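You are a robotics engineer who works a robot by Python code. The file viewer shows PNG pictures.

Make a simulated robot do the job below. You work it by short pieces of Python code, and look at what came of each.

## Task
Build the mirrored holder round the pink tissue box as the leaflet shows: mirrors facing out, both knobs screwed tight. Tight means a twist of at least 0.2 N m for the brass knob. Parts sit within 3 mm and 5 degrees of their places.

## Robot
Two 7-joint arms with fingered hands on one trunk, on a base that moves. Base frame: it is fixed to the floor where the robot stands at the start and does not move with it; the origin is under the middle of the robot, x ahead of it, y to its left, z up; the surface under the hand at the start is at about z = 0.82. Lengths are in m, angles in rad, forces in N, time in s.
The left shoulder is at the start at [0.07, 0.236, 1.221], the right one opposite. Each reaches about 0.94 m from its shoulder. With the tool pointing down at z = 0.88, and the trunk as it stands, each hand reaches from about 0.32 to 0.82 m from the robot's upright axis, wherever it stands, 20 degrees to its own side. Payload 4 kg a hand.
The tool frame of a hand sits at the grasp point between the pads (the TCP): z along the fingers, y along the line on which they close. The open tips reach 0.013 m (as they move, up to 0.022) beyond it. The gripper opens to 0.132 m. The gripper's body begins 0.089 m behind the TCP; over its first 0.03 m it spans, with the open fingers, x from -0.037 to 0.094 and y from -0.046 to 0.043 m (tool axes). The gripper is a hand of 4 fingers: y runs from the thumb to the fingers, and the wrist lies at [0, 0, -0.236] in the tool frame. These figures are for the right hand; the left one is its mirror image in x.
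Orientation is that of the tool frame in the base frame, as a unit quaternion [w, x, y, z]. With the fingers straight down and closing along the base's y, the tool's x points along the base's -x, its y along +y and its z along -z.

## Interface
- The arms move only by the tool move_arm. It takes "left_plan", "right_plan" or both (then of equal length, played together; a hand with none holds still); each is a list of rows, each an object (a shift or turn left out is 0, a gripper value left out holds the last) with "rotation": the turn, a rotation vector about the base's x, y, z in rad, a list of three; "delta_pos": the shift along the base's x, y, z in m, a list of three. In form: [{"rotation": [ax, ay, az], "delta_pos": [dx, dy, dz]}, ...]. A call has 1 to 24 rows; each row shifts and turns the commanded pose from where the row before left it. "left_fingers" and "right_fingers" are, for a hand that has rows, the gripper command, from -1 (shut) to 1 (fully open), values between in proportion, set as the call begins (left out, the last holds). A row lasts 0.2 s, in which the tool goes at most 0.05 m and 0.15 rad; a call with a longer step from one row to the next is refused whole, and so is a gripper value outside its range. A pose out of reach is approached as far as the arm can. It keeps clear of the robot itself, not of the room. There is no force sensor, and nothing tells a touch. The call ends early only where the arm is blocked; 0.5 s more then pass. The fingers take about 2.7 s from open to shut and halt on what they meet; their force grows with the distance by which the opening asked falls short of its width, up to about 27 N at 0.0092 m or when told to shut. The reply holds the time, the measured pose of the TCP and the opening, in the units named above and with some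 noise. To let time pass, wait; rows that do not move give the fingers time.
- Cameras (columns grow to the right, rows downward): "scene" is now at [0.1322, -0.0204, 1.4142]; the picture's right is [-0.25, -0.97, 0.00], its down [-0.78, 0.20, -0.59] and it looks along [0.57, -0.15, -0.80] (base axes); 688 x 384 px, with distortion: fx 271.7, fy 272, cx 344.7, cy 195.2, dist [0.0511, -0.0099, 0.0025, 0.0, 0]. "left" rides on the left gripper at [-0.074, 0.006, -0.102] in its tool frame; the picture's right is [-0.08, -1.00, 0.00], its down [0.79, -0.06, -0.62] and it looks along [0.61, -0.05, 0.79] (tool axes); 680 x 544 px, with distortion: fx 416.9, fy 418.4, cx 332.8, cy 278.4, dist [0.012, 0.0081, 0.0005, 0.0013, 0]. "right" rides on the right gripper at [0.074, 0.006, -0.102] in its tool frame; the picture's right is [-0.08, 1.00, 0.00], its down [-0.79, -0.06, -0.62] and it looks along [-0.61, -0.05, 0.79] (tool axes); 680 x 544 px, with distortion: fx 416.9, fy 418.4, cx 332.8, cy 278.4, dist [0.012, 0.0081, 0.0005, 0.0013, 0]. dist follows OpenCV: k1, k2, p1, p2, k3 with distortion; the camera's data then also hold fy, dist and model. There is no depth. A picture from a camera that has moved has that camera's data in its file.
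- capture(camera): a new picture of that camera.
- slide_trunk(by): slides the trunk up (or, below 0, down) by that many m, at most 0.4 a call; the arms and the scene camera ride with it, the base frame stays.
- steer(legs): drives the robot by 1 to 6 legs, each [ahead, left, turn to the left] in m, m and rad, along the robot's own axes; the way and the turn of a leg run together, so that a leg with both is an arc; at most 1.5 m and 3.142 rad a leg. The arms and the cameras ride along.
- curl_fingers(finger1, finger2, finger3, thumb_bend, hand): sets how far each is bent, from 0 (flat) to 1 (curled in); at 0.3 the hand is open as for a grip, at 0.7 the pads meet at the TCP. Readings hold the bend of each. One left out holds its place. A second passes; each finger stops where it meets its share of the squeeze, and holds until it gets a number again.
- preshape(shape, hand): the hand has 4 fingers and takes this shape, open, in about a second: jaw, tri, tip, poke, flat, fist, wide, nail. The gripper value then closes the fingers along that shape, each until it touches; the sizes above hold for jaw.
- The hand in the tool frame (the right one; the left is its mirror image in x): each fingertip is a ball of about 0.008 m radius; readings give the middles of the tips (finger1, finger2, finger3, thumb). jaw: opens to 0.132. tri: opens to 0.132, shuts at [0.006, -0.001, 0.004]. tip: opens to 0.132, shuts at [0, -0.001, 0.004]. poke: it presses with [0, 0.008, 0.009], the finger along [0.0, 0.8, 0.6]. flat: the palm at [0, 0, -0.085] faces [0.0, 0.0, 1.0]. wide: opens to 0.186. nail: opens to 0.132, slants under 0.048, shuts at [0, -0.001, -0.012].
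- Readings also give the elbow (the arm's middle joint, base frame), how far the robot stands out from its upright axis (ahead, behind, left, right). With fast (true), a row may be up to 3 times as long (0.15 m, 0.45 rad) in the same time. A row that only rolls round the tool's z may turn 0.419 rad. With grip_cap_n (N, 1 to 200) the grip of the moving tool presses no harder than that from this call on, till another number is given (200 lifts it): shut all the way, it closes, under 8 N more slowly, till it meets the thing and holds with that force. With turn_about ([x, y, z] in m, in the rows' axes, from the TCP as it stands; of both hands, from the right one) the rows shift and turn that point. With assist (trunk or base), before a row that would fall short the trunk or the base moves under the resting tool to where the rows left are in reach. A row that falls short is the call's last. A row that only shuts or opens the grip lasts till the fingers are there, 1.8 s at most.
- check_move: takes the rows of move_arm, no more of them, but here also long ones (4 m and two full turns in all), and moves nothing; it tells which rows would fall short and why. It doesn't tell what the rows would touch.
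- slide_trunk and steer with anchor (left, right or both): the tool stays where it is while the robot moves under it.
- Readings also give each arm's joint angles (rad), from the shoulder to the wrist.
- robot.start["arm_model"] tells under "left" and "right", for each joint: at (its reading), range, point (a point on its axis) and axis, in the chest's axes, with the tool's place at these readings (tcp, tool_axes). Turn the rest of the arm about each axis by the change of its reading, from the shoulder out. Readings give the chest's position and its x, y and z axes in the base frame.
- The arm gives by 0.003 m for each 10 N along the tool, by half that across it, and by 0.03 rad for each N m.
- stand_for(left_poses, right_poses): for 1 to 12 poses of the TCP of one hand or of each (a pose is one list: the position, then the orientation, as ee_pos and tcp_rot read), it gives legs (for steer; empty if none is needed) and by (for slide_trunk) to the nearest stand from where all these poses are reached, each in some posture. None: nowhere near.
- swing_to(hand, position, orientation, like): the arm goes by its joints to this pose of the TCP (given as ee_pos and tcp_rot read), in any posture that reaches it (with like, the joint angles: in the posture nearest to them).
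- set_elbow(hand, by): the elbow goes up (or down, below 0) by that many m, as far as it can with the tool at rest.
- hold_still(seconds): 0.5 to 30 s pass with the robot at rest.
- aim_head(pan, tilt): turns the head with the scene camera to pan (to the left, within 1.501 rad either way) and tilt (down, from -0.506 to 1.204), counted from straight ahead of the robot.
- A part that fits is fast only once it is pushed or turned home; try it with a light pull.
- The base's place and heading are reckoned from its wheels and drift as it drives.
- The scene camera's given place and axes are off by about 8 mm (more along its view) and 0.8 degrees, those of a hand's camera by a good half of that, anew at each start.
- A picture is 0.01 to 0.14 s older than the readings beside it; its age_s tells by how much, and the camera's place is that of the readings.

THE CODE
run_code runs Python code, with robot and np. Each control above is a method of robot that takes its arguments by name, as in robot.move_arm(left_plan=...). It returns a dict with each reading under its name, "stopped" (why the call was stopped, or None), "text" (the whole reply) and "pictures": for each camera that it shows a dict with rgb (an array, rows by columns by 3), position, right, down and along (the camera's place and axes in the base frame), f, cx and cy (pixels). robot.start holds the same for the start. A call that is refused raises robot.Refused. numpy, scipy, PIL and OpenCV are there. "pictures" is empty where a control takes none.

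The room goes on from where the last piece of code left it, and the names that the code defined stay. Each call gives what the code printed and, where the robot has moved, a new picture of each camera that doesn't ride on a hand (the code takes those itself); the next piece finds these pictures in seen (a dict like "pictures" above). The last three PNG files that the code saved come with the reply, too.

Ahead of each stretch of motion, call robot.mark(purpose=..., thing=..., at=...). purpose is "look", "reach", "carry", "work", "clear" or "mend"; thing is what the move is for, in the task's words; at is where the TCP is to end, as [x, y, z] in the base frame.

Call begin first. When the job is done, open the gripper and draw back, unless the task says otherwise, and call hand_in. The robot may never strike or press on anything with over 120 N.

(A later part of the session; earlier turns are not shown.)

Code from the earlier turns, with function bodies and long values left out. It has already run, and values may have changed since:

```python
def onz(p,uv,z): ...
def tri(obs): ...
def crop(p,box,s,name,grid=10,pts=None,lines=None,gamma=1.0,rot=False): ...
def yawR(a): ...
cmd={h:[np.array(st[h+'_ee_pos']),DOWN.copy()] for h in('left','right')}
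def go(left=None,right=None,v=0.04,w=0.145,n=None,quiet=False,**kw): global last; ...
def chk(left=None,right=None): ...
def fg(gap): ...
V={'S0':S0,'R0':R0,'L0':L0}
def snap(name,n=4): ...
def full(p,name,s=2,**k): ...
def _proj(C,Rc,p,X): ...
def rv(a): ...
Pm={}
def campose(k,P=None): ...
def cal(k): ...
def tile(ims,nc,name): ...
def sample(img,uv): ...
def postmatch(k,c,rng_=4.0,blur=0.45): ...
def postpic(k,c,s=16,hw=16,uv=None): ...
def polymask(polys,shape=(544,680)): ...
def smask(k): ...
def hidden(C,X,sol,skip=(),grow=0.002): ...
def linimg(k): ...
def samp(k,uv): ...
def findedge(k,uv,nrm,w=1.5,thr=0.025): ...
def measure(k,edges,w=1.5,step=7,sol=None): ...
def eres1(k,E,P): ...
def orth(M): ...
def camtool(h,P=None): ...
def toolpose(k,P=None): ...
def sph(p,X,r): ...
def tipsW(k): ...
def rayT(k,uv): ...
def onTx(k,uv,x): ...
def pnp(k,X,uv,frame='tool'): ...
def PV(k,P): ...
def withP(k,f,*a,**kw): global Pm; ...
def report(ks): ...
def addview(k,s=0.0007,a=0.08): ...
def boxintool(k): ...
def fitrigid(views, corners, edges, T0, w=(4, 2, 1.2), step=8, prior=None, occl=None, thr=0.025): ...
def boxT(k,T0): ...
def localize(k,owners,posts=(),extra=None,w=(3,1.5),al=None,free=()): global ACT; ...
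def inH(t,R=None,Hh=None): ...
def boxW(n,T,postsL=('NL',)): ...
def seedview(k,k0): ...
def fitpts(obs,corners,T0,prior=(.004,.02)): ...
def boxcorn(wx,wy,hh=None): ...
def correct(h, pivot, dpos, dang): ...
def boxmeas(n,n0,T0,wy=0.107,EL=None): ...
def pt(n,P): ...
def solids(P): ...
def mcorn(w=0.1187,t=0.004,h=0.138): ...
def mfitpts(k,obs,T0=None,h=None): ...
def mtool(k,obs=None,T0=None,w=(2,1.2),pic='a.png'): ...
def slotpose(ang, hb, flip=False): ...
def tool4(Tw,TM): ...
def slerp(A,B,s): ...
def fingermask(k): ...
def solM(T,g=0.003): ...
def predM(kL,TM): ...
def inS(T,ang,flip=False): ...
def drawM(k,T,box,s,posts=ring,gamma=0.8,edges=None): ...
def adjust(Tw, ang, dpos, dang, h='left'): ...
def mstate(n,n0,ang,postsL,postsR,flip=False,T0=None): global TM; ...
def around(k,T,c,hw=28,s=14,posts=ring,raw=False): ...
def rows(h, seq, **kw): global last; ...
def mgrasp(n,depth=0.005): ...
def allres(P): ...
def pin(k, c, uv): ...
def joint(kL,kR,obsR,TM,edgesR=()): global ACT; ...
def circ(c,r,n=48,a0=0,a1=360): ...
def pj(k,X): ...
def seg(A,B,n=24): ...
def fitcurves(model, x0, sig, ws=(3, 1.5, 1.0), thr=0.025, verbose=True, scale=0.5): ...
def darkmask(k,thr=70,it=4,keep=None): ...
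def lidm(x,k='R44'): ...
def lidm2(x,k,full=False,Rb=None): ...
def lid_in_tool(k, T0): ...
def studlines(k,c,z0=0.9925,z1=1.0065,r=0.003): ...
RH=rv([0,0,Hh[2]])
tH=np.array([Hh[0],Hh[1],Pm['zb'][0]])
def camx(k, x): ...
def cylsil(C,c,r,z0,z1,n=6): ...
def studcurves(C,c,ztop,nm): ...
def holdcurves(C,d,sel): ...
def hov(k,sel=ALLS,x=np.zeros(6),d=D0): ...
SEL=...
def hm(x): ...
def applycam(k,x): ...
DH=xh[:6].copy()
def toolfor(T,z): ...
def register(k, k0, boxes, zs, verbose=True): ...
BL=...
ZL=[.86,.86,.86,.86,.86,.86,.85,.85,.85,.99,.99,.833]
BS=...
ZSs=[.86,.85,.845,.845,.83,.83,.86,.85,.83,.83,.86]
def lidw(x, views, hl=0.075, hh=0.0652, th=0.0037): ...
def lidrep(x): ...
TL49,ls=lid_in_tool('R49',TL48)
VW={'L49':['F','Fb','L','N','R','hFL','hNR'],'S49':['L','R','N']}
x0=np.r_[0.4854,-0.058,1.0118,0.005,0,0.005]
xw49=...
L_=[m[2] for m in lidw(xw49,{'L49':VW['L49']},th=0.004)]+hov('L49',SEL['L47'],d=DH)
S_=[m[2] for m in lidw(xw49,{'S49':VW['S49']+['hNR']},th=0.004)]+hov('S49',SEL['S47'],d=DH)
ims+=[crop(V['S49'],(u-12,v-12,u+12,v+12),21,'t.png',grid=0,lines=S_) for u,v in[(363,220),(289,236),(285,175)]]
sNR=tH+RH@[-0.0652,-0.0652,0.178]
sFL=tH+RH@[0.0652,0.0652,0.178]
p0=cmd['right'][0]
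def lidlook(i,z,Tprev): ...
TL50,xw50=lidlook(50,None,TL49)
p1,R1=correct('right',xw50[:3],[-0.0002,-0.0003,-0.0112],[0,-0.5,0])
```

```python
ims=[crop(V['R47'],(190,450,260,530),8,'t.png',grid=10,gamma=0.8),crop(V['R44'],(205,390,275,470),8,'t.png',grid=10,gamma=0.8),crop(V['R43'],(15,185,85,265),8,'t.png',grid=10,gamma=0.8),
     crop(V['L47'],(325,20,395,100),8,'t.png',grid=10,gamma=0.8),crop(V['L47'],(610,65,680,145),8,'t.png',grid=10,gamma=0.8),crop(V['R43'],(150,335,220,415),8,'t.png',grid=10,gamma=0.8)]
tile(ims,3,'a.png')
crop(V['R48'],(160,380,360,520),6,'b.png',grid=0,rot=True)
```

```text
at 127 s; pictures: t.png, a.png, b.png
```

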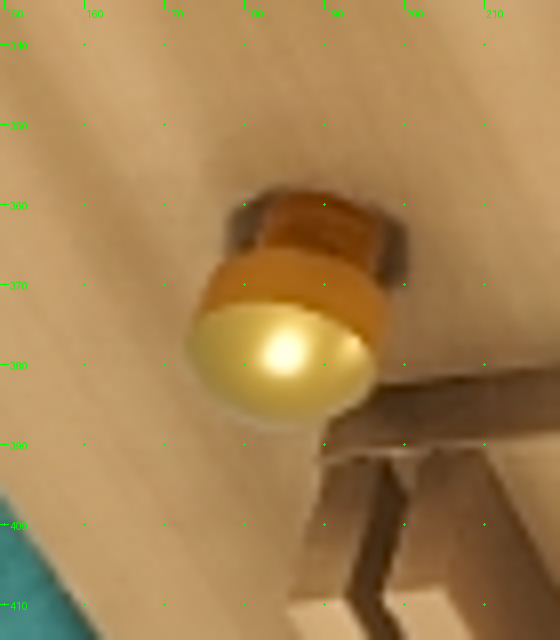

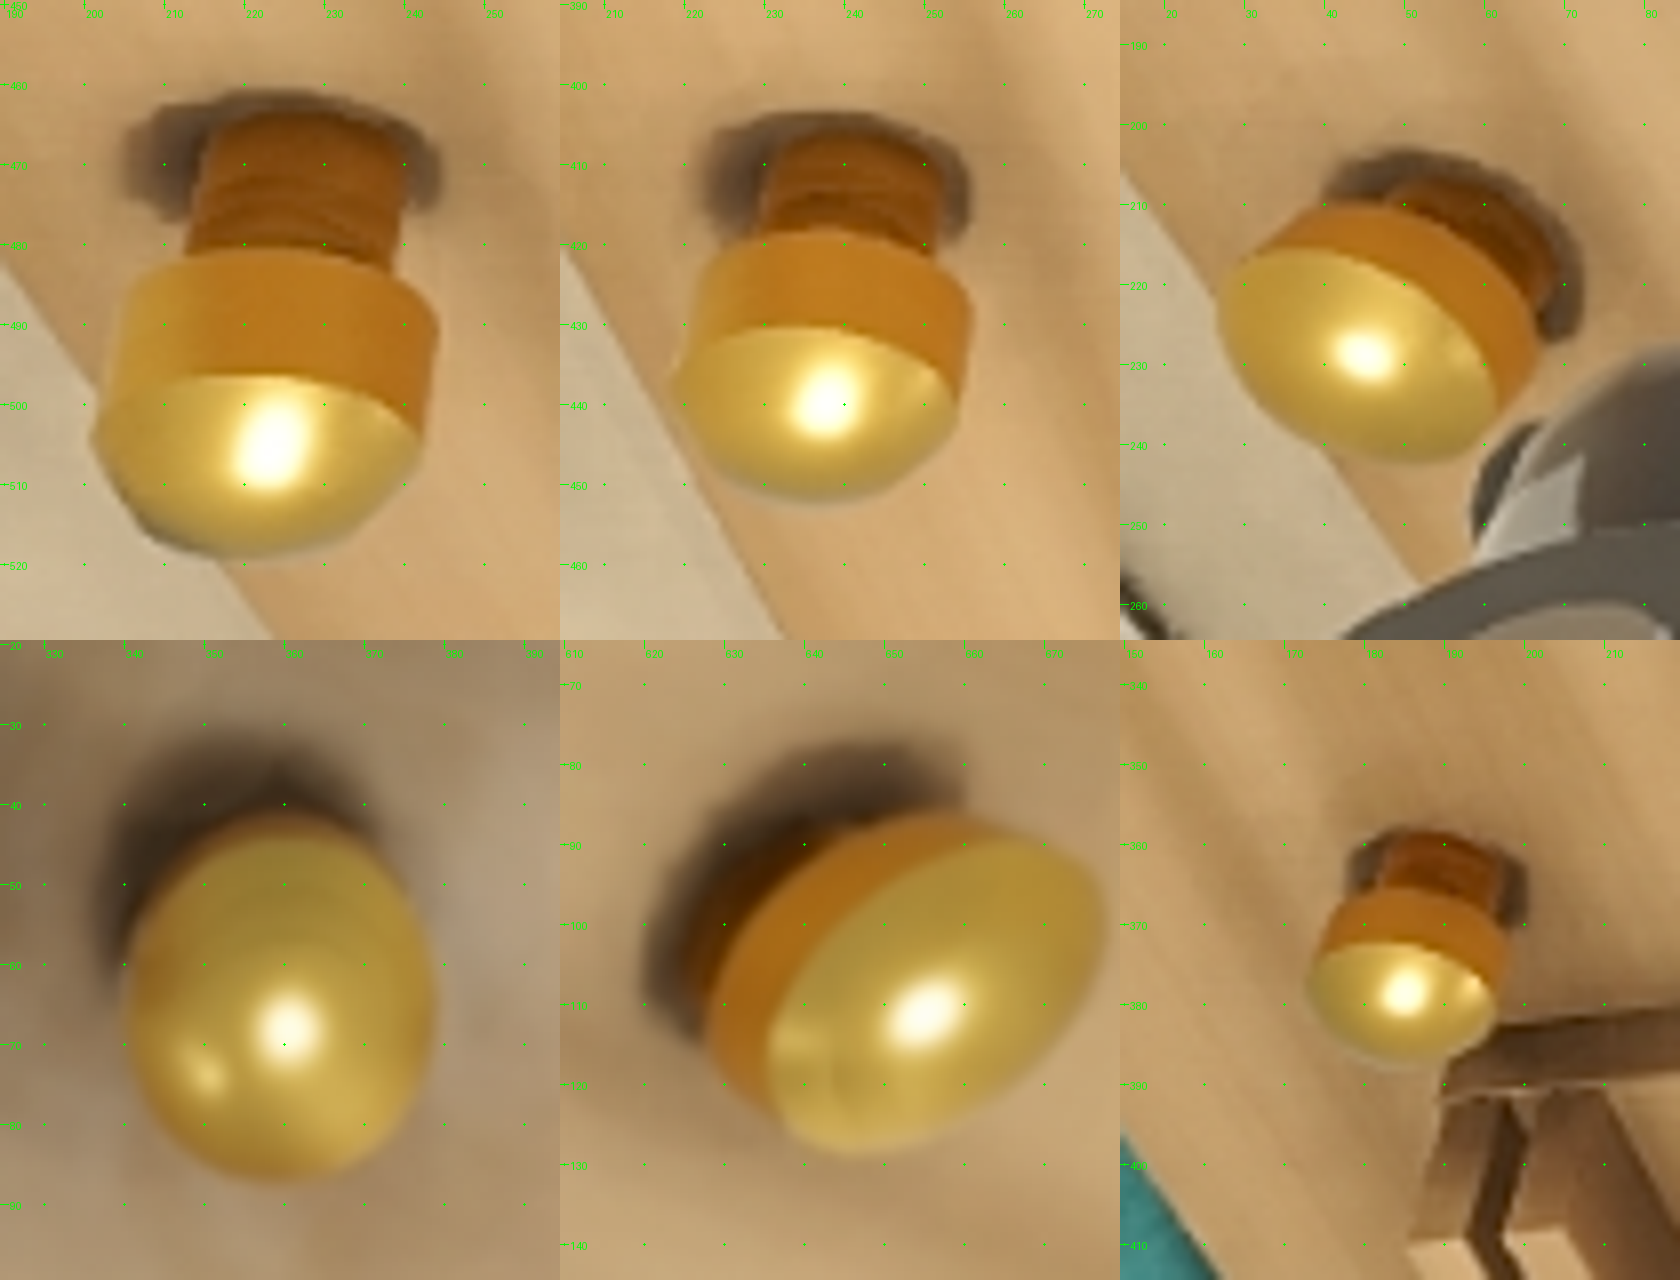

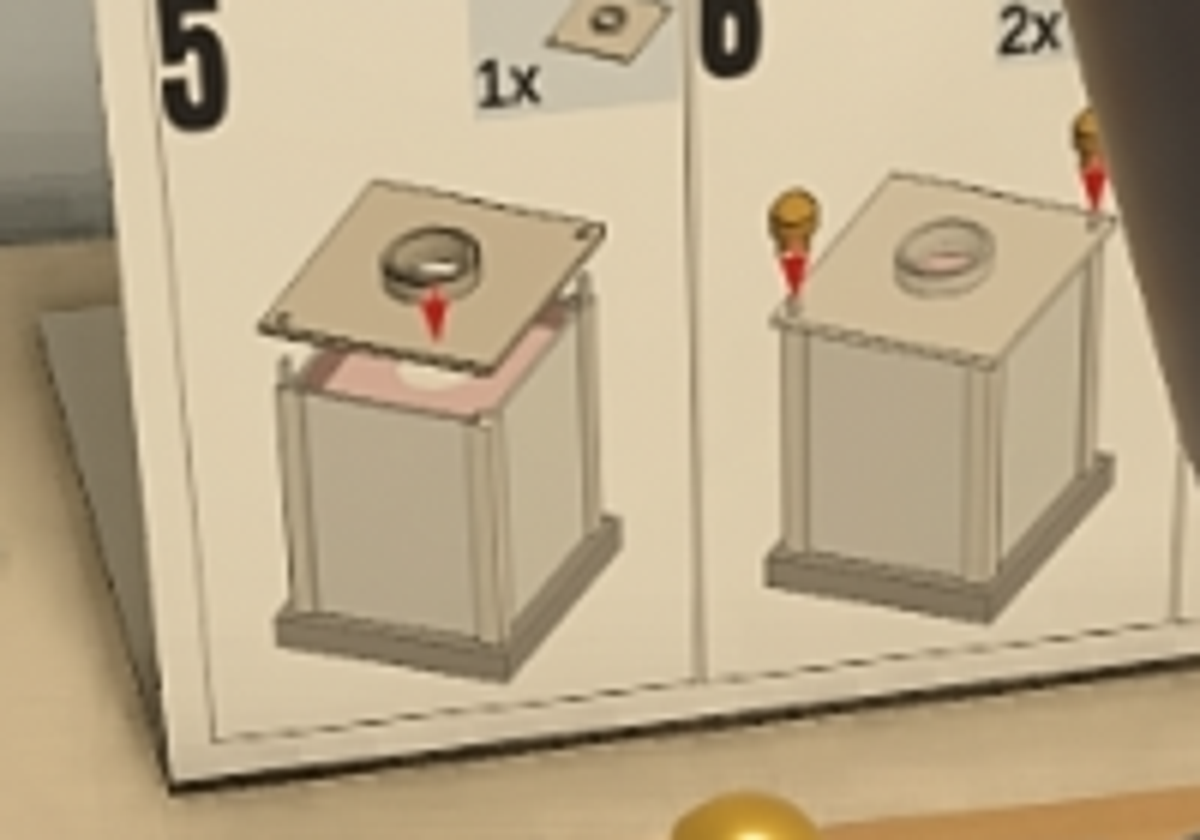

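```python
def knobcurves(C,t,Rk,d,sel=('nb','na','hb','hs','ht','dome')):
    # t: middle of the neck's foot, Rk: its axes; curves in world
    r1,h1,r2,h2,r3,h3,h4=d; c=(C-t)@Rk; ang=np.degrees(np.arctan2(c[1],c[0])); o=[]; W=lambda X:t+X@Rk.T
    el=np.arctan2(c[2]-h1,np.hypot(c[0],c[1])); hv=h1-(r2-r1)*np.tan(el)*1.0
    if 'nb' in sel: o.append(('nb',W(circ((0,0,0),r1,9,ang-55,ang+55))))
    if 'na' in sel:
        (a,b),_=cylsil(c,(0,0),r1,0.002,max(h1-np.sqrt(r2**2-r1**2)*np.tan(el)-0.001,0.003),5); o+=[('na',W(a)),('na2',W(b))]
    if 'hb' in sel: o.append(('hb',W(circ((0,0,h1),r2,13,ang-75,ang+75))))
    if 'hs' in sel: (a,b),_=cylsil(c,(0,0),r2,h1+0.001,h2-0.001,5); o+=[('hs',W(a)),('hs2',W(b))]
    if 'ht' in sel: o.append(('ht',W(circ((0,0,h2),r2,13,ang-60,ang+60))))
    if 'far' in sel: o.append(('far',W(circ((0,0,h2),r2,17,ang+90,ang+270))))
    if 'dome' in sel: o.append(('dome',W(circ((0,0,h3),r3,9,ang+125,ang+235))))
    return o
def kn(k,t,d,sel,Rk=np.eye(3),CR=None):
    C,R=CR or campose(k); return [(n,k,_proj(C,R,V[k],X)) for n,X in knobcurves(C,t,Rk,d,sel)]
zb=Pm['zb'][0]
for k in('R47','R44','R43','R45'): V[k].pop('mask',None)
def kmod(x):
    d=x[:7]; o=[]
    for j,k in enumerate(('R47','R44')): o+=kn(k,np.r_[x[7+2*j:9+2*j],zb],d,('nb','na','hb','hs','ht','dome'))
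    o+=kn('R43',np.r_[x[11:13],zb],d,('hb','hs','ht','far'))
    o+=kn('L47',np.r_[x[13:15],zb],d,('hb','ht','far'))
    o+=kn('L47',np.r_[x[15:17],zb],d,('hb','far'))
    o+=kn('R43',np.r_[x[17:19],zb],d,('nb','hb','hs','ht'))
    return o
d0=np.array([0.008,0.014,0.012,0.023,0.008,0.028,0.03])
seeds=[('R47',(221.8,504.5)),('R44',(236.3,439.3)),('R43',(44,229)),('L47',(656.5,108.5)),('L47',(359.7,65.5)),('R43',(184.7,379))]
xy=[onz(cal(k),uv,zb+0.023)[:2] for k,uv in seeds]; print(np.round(xy,4))
x0=np.r_[d0,np.concatenate(xy)]
def kshow(x):
    M=kmod(x); B=[('R47',(190,450)),('R44',(205,390)),('R43',(15,185)),('L47',(325,20)),('L47',(610,65)),('R43',(150,335))]
    tile([crop(V[k],(u,v,u+70,v+80),7,'t.png',grid=0,gamma=0.8,lines=[m[2] for m in M if m[1]==k]) for k,(u,v) in B],3,'a.png')
x,sd=fitcurves(kmod,x0,[.001,.002,.001,.002,.002,.002,.001]+[.003]*12,ws=(3,2,1.3,1.0)); print(np.round(x[:7]*1000,2)); print(np.round(x[7:].reshape(-1,2),4)); kshow(x); xk=x
```

```text
[[ 0.7502 -0.1956]
 [ 0.7502 -0.1956]
 [ 0.7511 -0.1957]
 [ 0.7498 -0.1968]
 [ 0.7067  0.0165]
 [ 0.7076  0.0181]]
R47/nb:7(0.17,0.18) R47/na:5(-0.08,0.04) R47/na2:5(0.04,0.15) R47/hb:13(-0.07,0.07) R47/hs:5(0.10,0.04) R47/hs2:4(-0.04,0.14) R47/ht:12(-0.06,0.09) R47/dome:9(-0.13,0.24) R44/nb:7(-0.31,0.25) R44/na:5(-0.28,0.28) R44/na2:5(-0.18,0.04) R44/hb:13(0.02,0.07) R44/hs:5(0.02,0.01) R44/hs2:5(0.64,0.21) R44/ht:12(0.12,0.07) R44/dome:9(0.06,0.07) R43/hb:13(0.01,0.05) R43/hs:5(0.11,0.06) R43/hs2:5(-0.26,0.16) R43/ht:13(-0.04,0.07) R43/far:16(-0.05,0.20) L47/hb:13(-0.03,0.11) L47/ht:13(0.04,0.02) L47/far:10(-0.07,0.18) L47/hb:9(0.10,0.27) L47/far:17(-0.01,0.08) R43/nb:5(-0.05,0.53) R43/hb:13(0.04,0.12) R43/hs:2(-0.04,0.05) R43/hs2:5(-0.04,0.07) R43/ht:13(-0.03,0.04)
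[ 8.88 15.61 13.31 25.53  8.99 30.06 30.  ]
[[ 0.7489 -0.1992]
 [ 0.749  -0.1982]
 [ 0.7492 -0.1964]
 [ 0.7492 -0.1954]
 [ 0.7065  0.0166]
 [ 0.7066  0.0163]]
at 127 s; pictures: t.png, a.png
```

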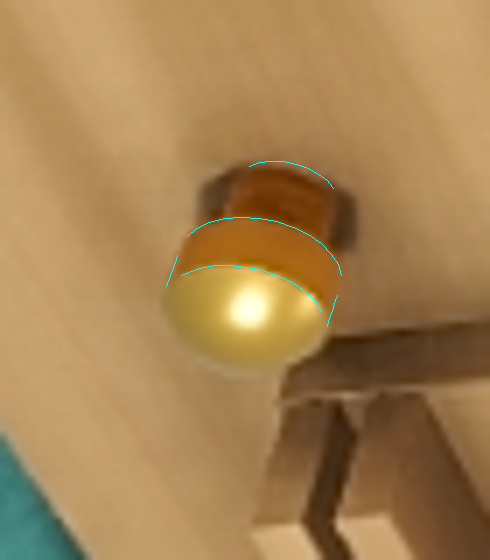

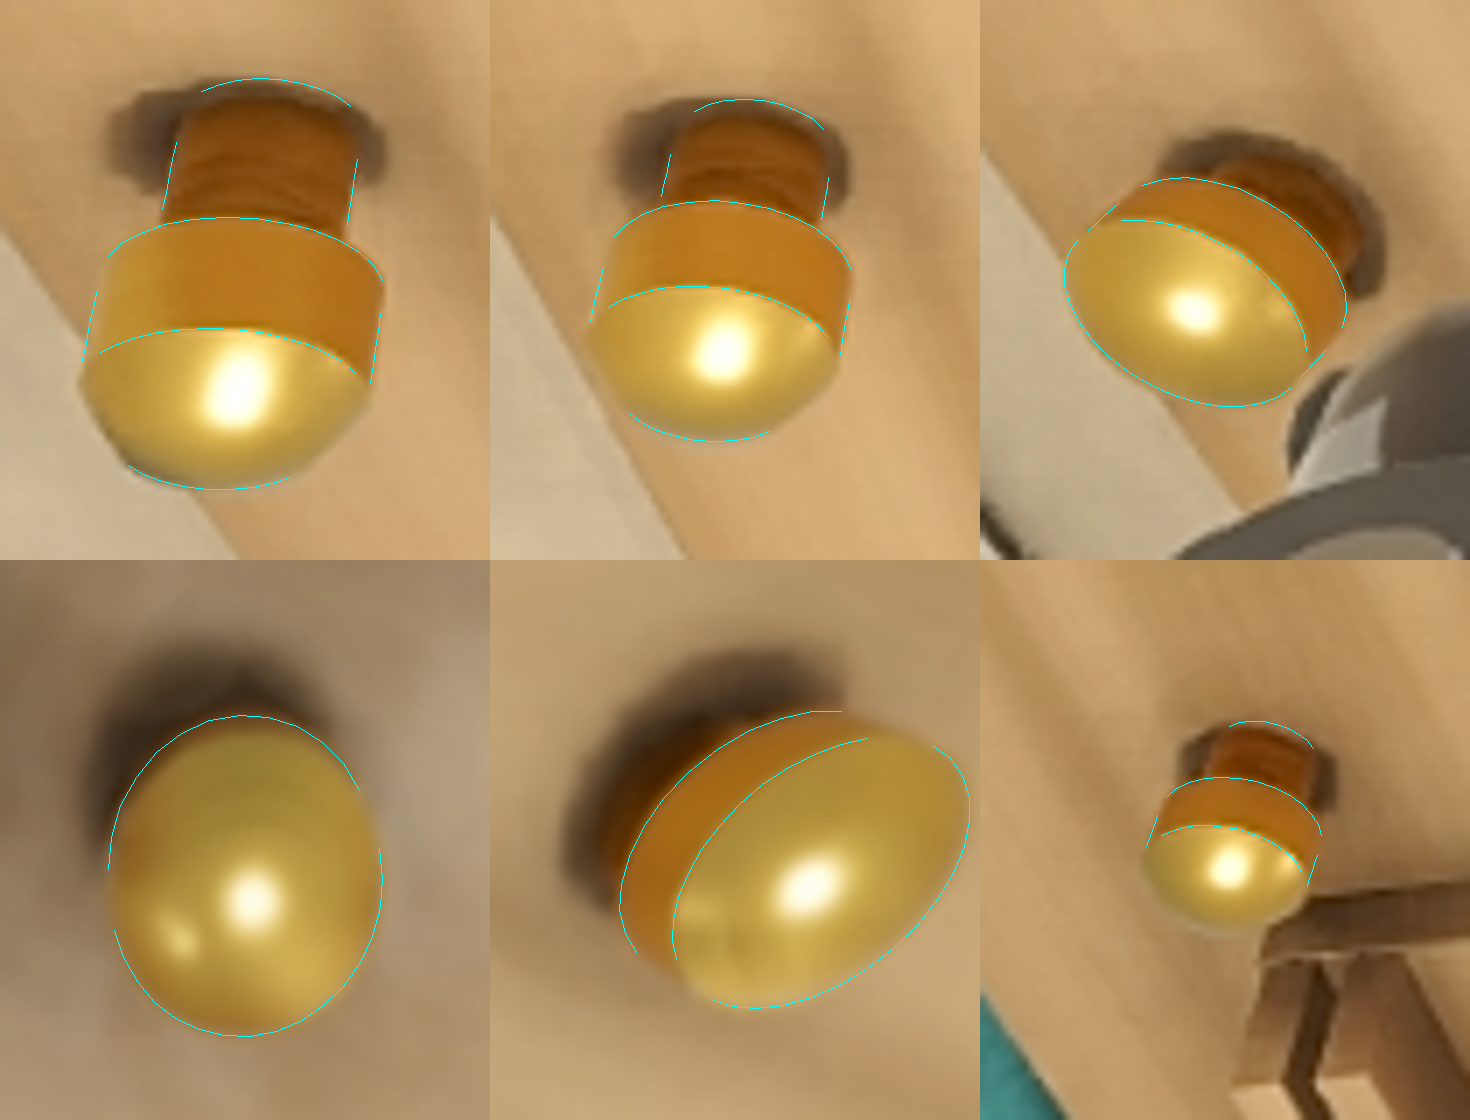

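```python
def kmod2(x):
    y=np.r_[x[:7],np.tile(x[7:9],4)+np.r_[x[11:15],x[15:19]],x[9:11],x[9:11]+x[19:21]]
    return kmod(y)
x0=np.r_[0.0085,0.0140,0.0134,0.024,0.009,0.0286,0.03,0.7497,-0.1957,0.707,0.017,np.zeros(10)]
x,sd=fitcurves(kmod2,x0,[.0005,.001,.0005,.001,.001,.001,.001]+[.002]*4+[.0008]*10,ws=(1.2,1.0,1.0),thr=0.012); print(np.round(x[:7]*1000,2),np.round(x[7:11],4),np.round(x[11:]*1000,1))
DK=x[:7].copy(); K1=x[7:9].copy(); K2=x[9:11].copy()
print('rack corner top',onz(cal('L47'),(315,22),0.86),onz(cal('L47'),(301,75),0.86),onz(cal('L47'),(314,24),0.84))
print('leaflet foot',onz(cal('R48'),(331,389),0.822),onz(cal('S47'),(318,141),0.822),onz(cal('S47'),(424,119),0.822))
print('leaflet tri',tri([(cal('R48'),(331,389)),(cal('S47'),(318,141))]))
print(tri([(cal('R48'),(327.5,502)),(cal('S47'),(316.5,102))]))
crop(V['S47'],(290,5,450,150),7,'a.png',grid=10)
```

```text
R47/nb:1(0.29,0.00) R47/na:5(-0.03,0.02) R47/na2:5(-0.15,0.15) R47/hb:13(-0.11,0.06) R47/hs:5(0.16,0.04) R47/hs2:4(-0.13,0.14) R47/ht:13(-0.04,0.10) R47/dome:9(-0.16,0.27) R44/nb:2(-0.00,0.11) R44/na:5(-0.42,0.21) R44/na2:5(-0.18,0.02) R44/hb:13(-0.00,0.06) R44/hs:5(0.07,0.01) R44/hs2:5(0.64,0.20) R44/ht:13(0.05,0.06) R44/dome:9(0.10,0.08) R43/hb:13(0.05,0.05) R43/hs:5(0.09,0.06) R43/hs2:5(-0.21,0.16) R43/ht:13(-0.02,0.04) R43/far:16(-0.02,0.20) L47/hb:13(0.00,0.11) L47/ht:13(0.04,0.03) L47/far:10(-0.00,0.20) L47/hb:9(0.16,0.18) L47/far:17(0.01,0.06) R43/nb:5(0.14,0.02) R43/hb:13(0.09,0.11) R43/hs:3(-0.04,0.11) R43/hs2:5(-0.03,0.08) R43/ht:13(0.00,0.03)
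[ 8.94 14.3  13.39 24.29  8.97 28.92 30.  ] [ 0.7498 -0.1962  0.7063  0.0165] [ 0.1 -0.3  0.   0.1  0.5  0.4 -0.6 -0.2  1.2  1.3]
rack corner top [0.7213 0.0533 0.86  ] [0.6885 0.053  0.86  ] [0.7173 0.0535 0.84  ]
leaflet foot [ 0.8295 -0.1078  0.822 ] [ 0.8301 -0.1097  0.822 ] [ 0.8408 -0.4783  0.822 ]
leaflet tri (array([ 0.8334, -0.1092,  0.8191]), [array([-0.8,  0.1]), array([-0.3,  0. ])])
(array([ 0.8741, -0.1217,  0.9316]), [array([-1.7,  0.1]), array([-0.6,  0.1])])
at 127 s; pictures: a.png
```

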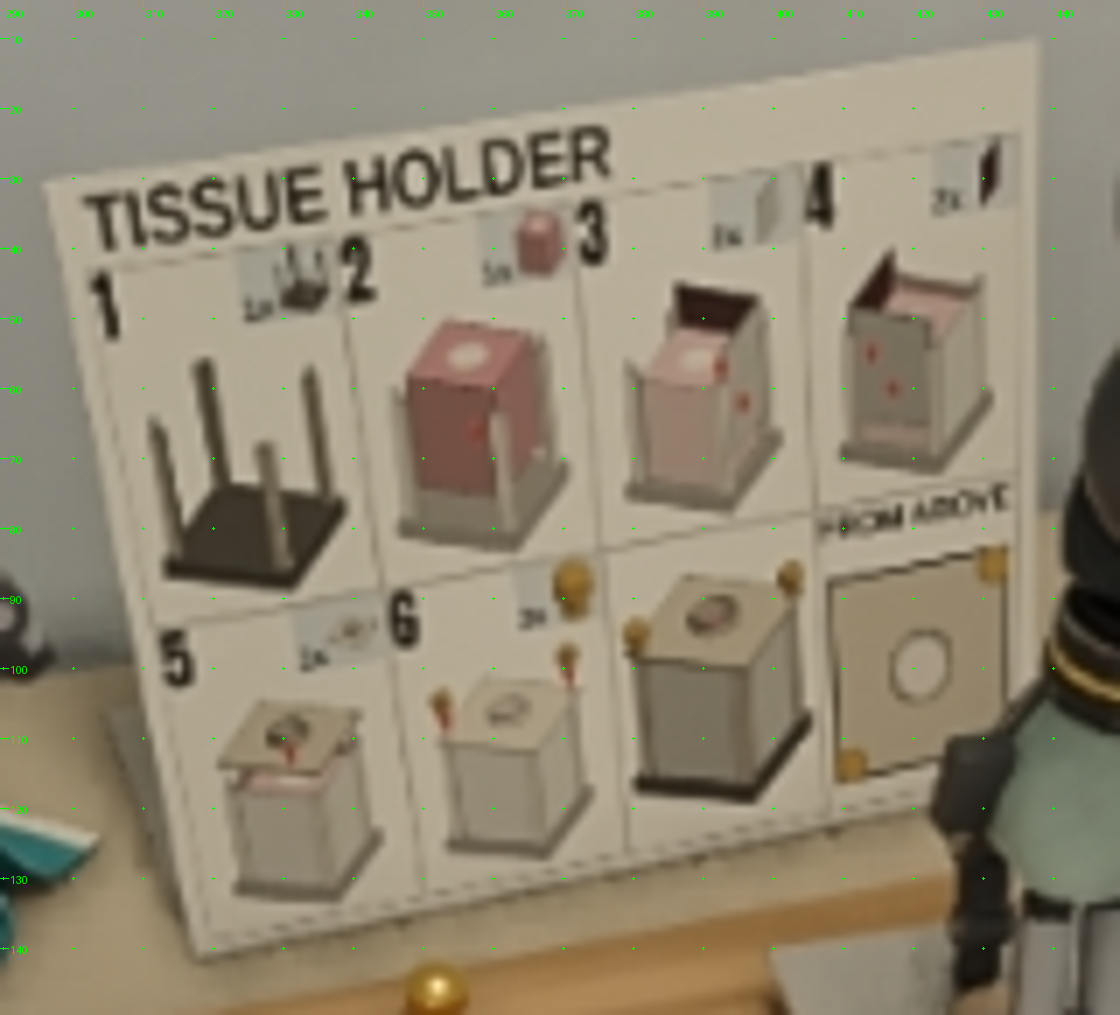

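```python
robot.mark(purpose='clear',thing='lid',at=[0.705,-0.155,1.06])
r=go(right=(cmd['right'][0]+[0,0,0.0025],cmd['right'][1]),n=3,right_fingers=fg(0.075))
print(r['right_finger_gap'],r['right_fingertips'])
robot.mark(purpose='reach',thing='brass knob',at=[K2[0],K2[1],0.857])
r=robot.preshape(shape='tip',hand='left'); last=r
print(r['text'])
Lw=[(np.array([0.705,0.018,0.99]),yawR(70)),(np.array([K2[0],K2[1],0.895]),yawR(105))]
Rw=[(np.array([0.487,-0.06,1.045]),cmd['right'][1]),(np.array([0.56,-0.15,1.065]),yawR(45)),(np.array([0.705,-0.155,1.06]),yawR(134))]
chk(left=Lw,right=Rw)
```

```text
t 129.7 stopped None
  right [0.4867, -0.0593, 1.0133] err mm [0.5 0.7 1. ] deg [ 0.11 -0.08  0.27] gap 0.0765 q [2.171, 0.38, -1.922, 2.072, -1.18, 0.414, 1.721]
0.0765 [[0.0235, 0.0455, 0.0049], [0.0001, 0.0463, 0.0049], [-0.0228, 0.0461, 0.0054], [-0.0001, -0.047, 0.0026]]
clock: 130.6
left_ee_pos: [0.6905, 0.0262, 1.072]
left_tcp_rot: [-0.002, -0.132, 0.991, 0.0]
left_finger_gap: 0.132
left_shape: tip
left_bend: [0.05, 0.3, 0.03, 0.22]
left_fingertips: [[-0.0238, 0.0989, -0.0082], [-0.0003, 0.074, 0.0061], [0.0233, 0.1007, -0.0111], [0.0008, -0.0763, 0.005]]
left_joint angles: [2.203, -0.115, -2.388, 1.061, -1.08, 0.963, -1.724]
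left_elbow: [0.4096, 0.1733, 1.4088]
right_ee_pos: [0.4867, -0.0593, 1.0132]
right_tcp_rot: [0.005, 0.019, 1.0, 0.012]
right_finger_gap: 0.0765
right_shape: jaw
right_bend: [0.48, 0.47, 0.47, 0.47]
right_fingertips: [[0.0235, 0.0455, 0.0049], [0.0001, 0.0463, 0.0049], [-0.0228, 0.0461, 0.0054], [-0.0001, -0.047, 0.0026]]
right_joint angles: [2.171, 0.38, -1.922, 2.072, -1.178, 0.414, 1.721]
right_elbow: [0.4018, -0.337, 1.3992]
trunk travel left (down, up): [-0.7, 0.24]
robot x, y, heading: [0.0533, 0.0001, -0.004]
stands out: [0.737, 0.288, 0.299, 0.408]
chest position: [0.0554, -0.0012, 1.2218]
chest axes: [[1.0, 0.0006, -0.0039], [-0.0006, 1.0, 0.0005], [0.0039, -0.0005, 1.0]]
head pan, tilt: [-0.255, 0.932]
every row is in reach
left fingertips at the last pose, as now bent (base frame): [[0.604, 0.014, 0.906], [0.634, -0.002, 0.891], [0.614, -0.031, 0.908], [0.779, 0.037, 0.893]]
right fingertips at the last pose, as now bent (base frame): [[0.689, -0.203, 1.055], [0.672, -0.187, 1.055], [0.657, -0.17, 1.055], [0.739, -0.122, 1.057]]
at 131 s; pictures: scene
```

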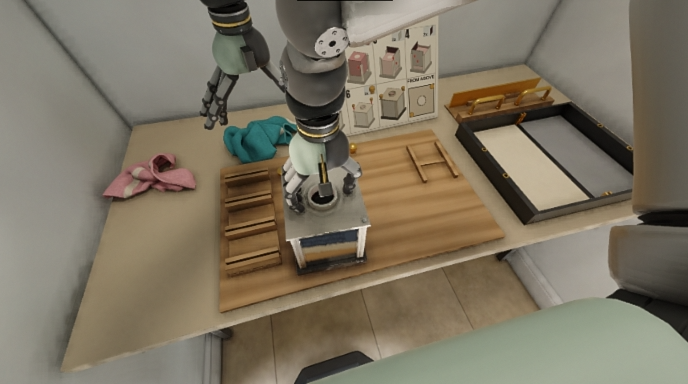

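```python
r=go(left=Lw,right=Rw,left_fingers=fg(0.046))
print(r['left_fingertips'],r['left_bend'])
r=robot.preshape(shape='tip',hand='right'); last=r
for k in('L52','R52','S52'): snap(k,5); addview(k)
full(V['L52'],'a.png',2); full(V['R52'],'b.png',2); full(V['S52'],'c.png',2)
```

```text
t 136.1 stopped None
  left [0.7055, 0.0171, 0.8961] err mm [-0.8  0.6  1.1] deg [0.21 0.27 0.11] gap 0.0462 q [1.737, -0.103, -2.086, 0.806, -1.288, 0.48, -0.375]
  right [0.7059, -0.1552, 1.0605] err mm [ 0.9 -0.2  0.5] deg [ 0.15  0.06 -0.01] gap 0.0765 q [2.187, 0.147, -2.384, 1.152, -1.176, 0.831, -1.421]
[[-0.0233, 0.1035, -0.0131], [0.0, 0.0315, 0.0047], [0.0222, 0.1031, -0.0133], [0.0005, -0.0329, 0.0042]] [0.01, 0.56, 0.0, 0.56]
at 137 s; pictures: scene, a.png, b.png, c.png
```

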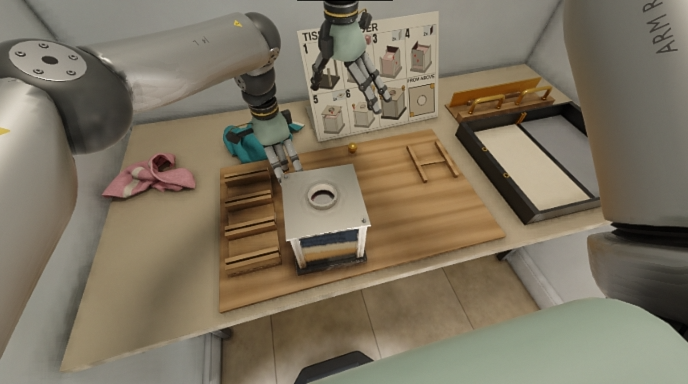

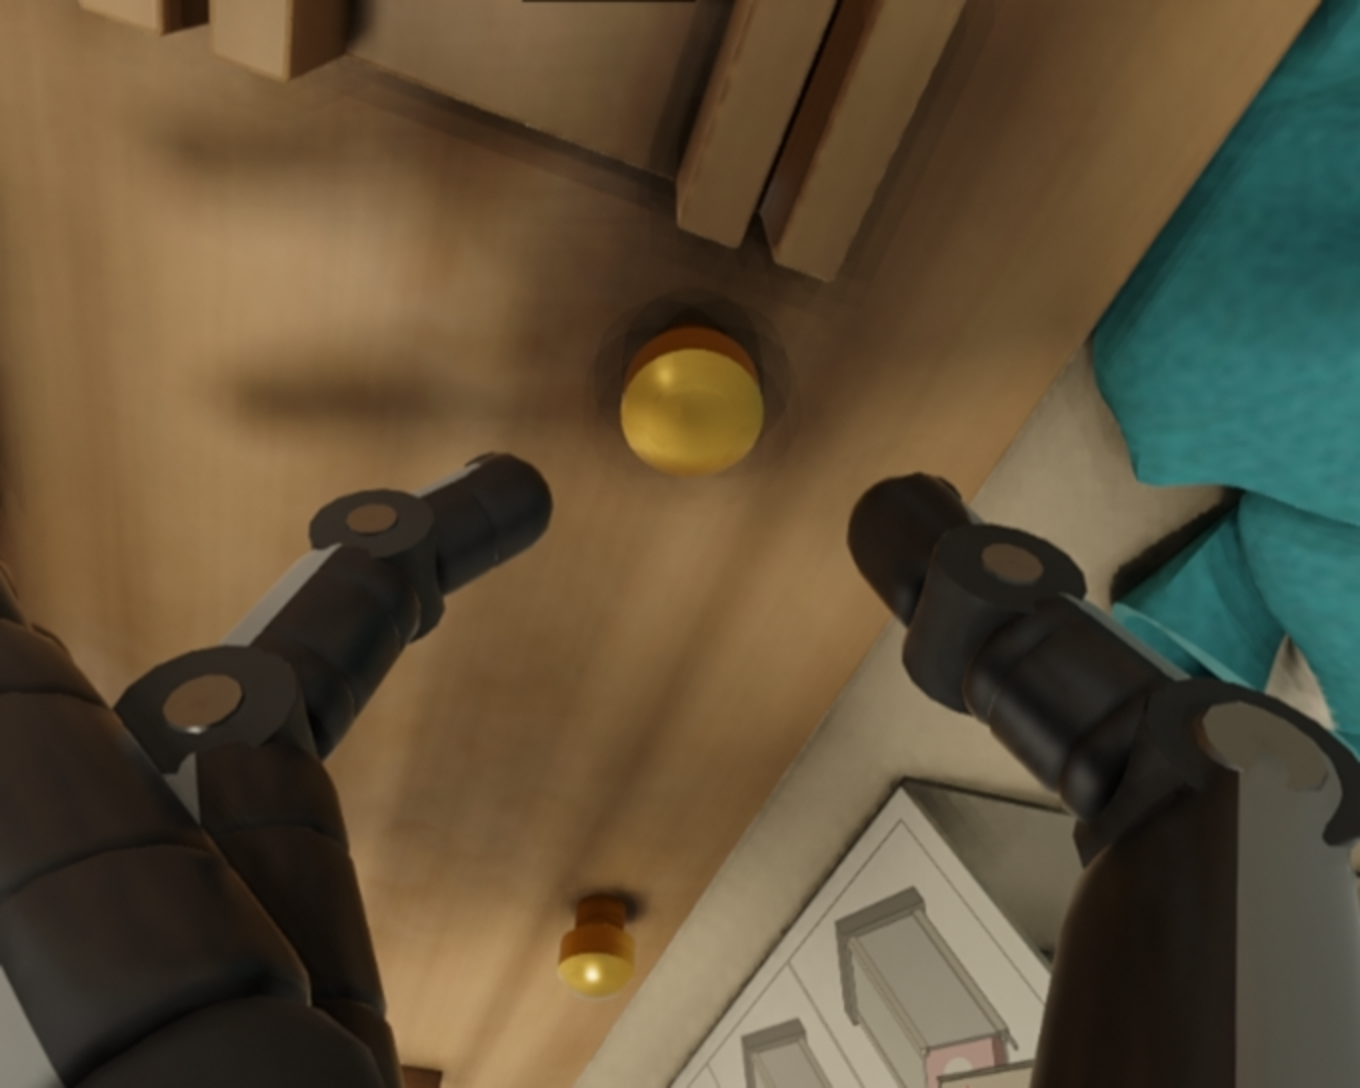

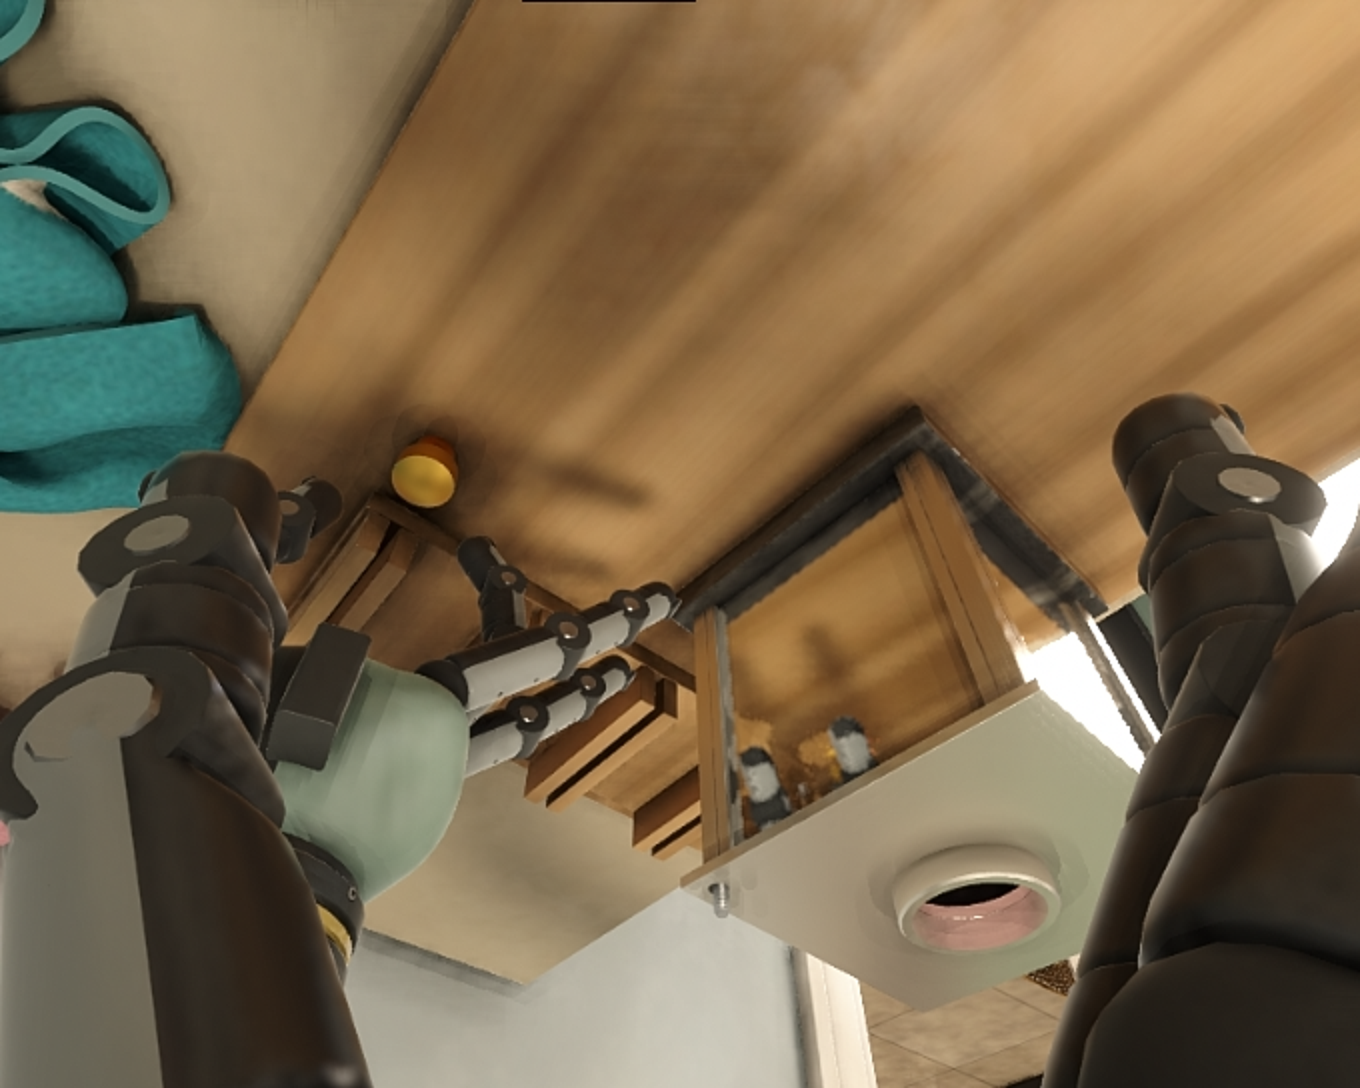

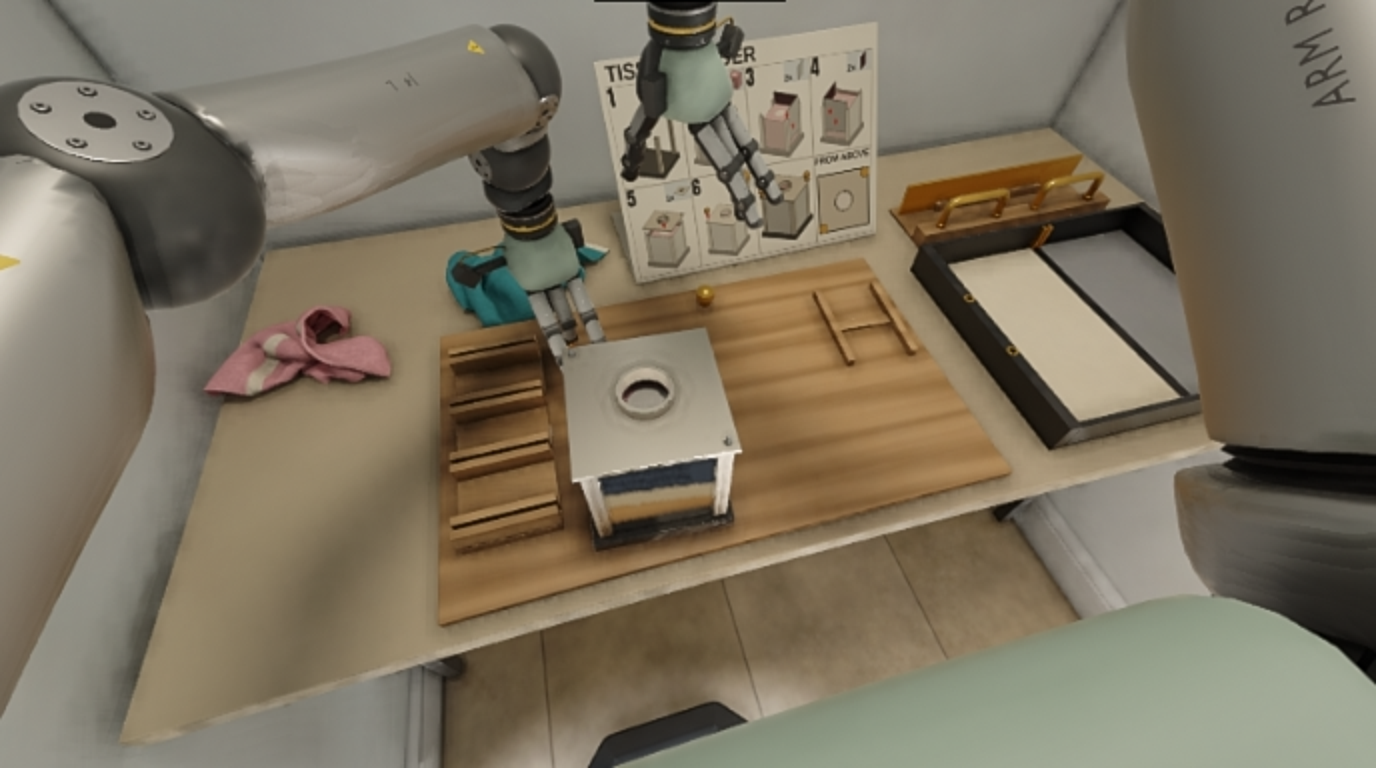

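```python
def knobfit(k,t0,sel=('hb','ht','far'),sig=(.003,.003,.0007),tilt=0.001,R0=np.eye(3),ws=(4,2,1.2),thr=0.012,show=None):
    f=lambda x:kn(k,x[:3],DK,sel,rv(np.r_[x[3:5],0])@R0)
    x,sd=fitcurves(f,np.r_[t0,0,0],list(sig)+[tilt]*2,ws=ws,thr=thr)
    Rk=rv(np.r_[x[3:5],0])@R0; u,v=pj(k,x[:3]+Rk@[0,0,0.017])[0]; s=int(max(40,1.25*417*0.02/np.linalg.norm(x[:3]-campose(k)[0])))
    im=crop(V[k],(u-s,v-s,u+s,v+s),max(3,int(300/s)),'t.png',grid=0,gamma=0.75,lines=[m[2] for m in f(x)])
    return x[:3],Rk,sd,im
t,Rk,sd,im=knobfit('L52',np.r_[K2,zb],sig=(.003,.003,.002)); print(t,sd)
tp,Rp=toolpose('L52'); print('tool',tp,'knob foot in tool',(t-tp)@Rp*1000)
t1,Rk,sd,im1=knobfit('L52',np.r_[K2,zb],sig=(.003,.003,.0001)); print(t1,'in tool',(t1-tp)@Rp*1000)
t2,Rk,sd,im2=knobfit('R52',np.r_[K2,zb],sig=(.003,.003,.0001)); print(t2)
# the fingertips as the camera sees them
tips=np.array([[0,0.0315,0.0047],[0,-0.0329,0.0042]]); C,R=campose('L52'); Ls=[]
for q in tips:
    X=tp+Rp@q; d=(X-C)/np.linalg.norm(X-C); a=np.cross(d,[0,0,1]); a/=np.linalg.norm(a); b=np.cross(d,a); th=np.linspace(0,6.29,40)
    for rr in(0.008,): Ls.append(pj('L52',X+rr*(np.cos(th)[:,None]*a+np.sin(th)[:,None]*b)))
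im3=crop(V['L52'],(210,150,500,320),4,'b.png',grid=0,gamma=0.6,lines=Ls)
tile([im,im2],2,'a.png')
```

```text
L52/hb:13(0.07,0.03) L52/ht:13(-0.07,0.05) L52/far:17(-0.05,0.07)
[0.7065 0.0163 0.8334] [0.0001 0.0002 0.0004 0.001  0.001 ]
tool [0.7063 0.0163 0.896 ] knob foot in tool [ 0.1687 -0.4232 62.5455]
L52/hb:13(0.09,0.03) L52/ht:13(-0.06,0.05) L52/far:17(-0.02,0.07)
[0.7065 0.0164 0.8335] in tool [ 0.1225 -0.4166 62.4442]
R52/hb:13(0.06,0.09) R52/ht:13(0.03,0.03) R52/far:17(0.12,0.05)
[0.7064 0.0158 0.8335]
at 137 s; pictures: t.png, b.png, a.png
```

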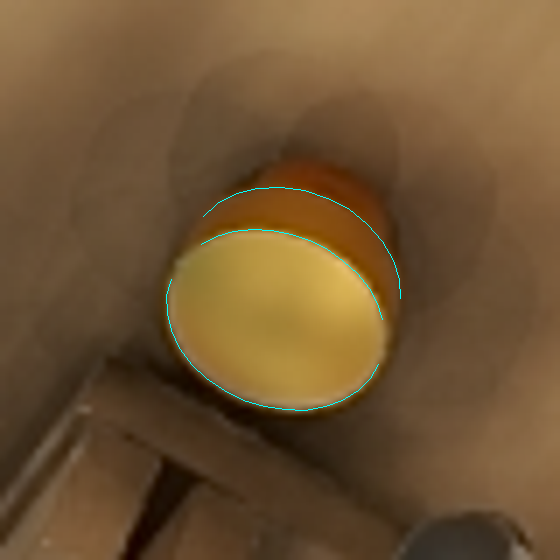

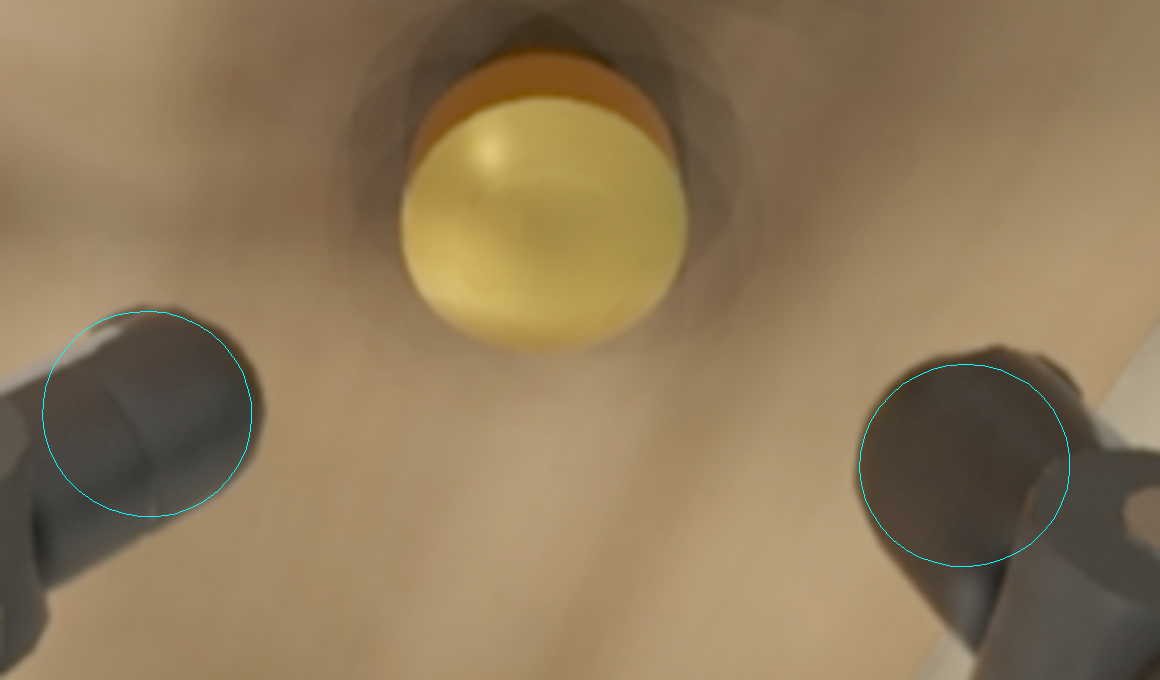

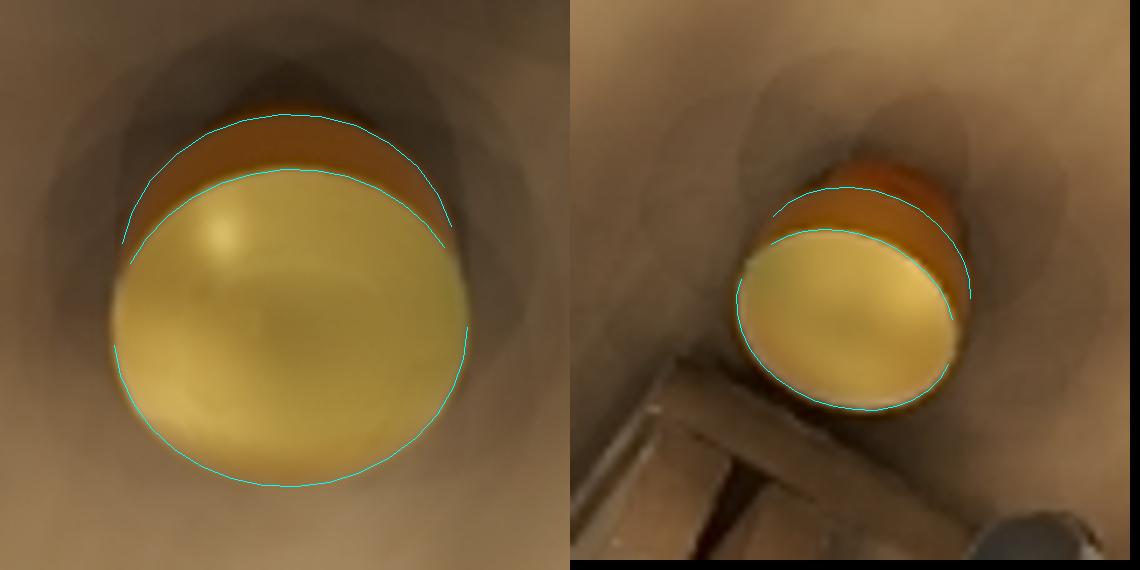

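```python
p=cmd['left'][0]+Rp@np.array([0.00015,0.0,0.0385])
r=go(left=(p,cmd['left'][1]),v=0.02,left_fingers=fg(0.036))
print(r['left_fingertips'])
snap('L53',4); addview('L53'); V['L53']['mask']=darkmask('L53',thr=60,it=2)
t,Rk,sd,im=knobfit('L53',np.r_[0.7065,0.0163,zb],sig=(.003,.003,.001)); tp,Rp=toolpose('L53'); print(t,'tool',tp,'knob foot in tool',(t-tp)@Rp*1000,sd)
crop(V['L53'],(230,170,470,330),5,'a.png',grid=0,gamma=0.7,lines=[m[2] for m in kn('L53',t,DK,('nb','hb','ht','far'))])
```

```text
t 138.0 stopped None
  left [0.7054, 0.0166, 0.8593] err mm [-0.8  0.2  2.8] deg [ 0.21  0.27 -0.05] gap 0.0362 q [1.667, -0.113, -2.107, 0.775, -1.239, 0.449, -0.372]
[[-0.0233, 0.1025, -0.0119], [0.0005, 0.0252, 0.0052], [0.0229, 0.102, -0.0121], [-0.0007, -0.028, 0.003]]
L53/ht:10(-0.04,0.07) L53/far:15(-0.08,0.12)
[0.7066 0.0167 0.8348] tool [0.7058 0.0163 0.8583] knob foot in tool [-0.1886 -1.0365 23.5236] [0.0001 0.0002 0.0003 0.001  0.001 ]
at 138 s; pictures: scene, t.png, a.png
```

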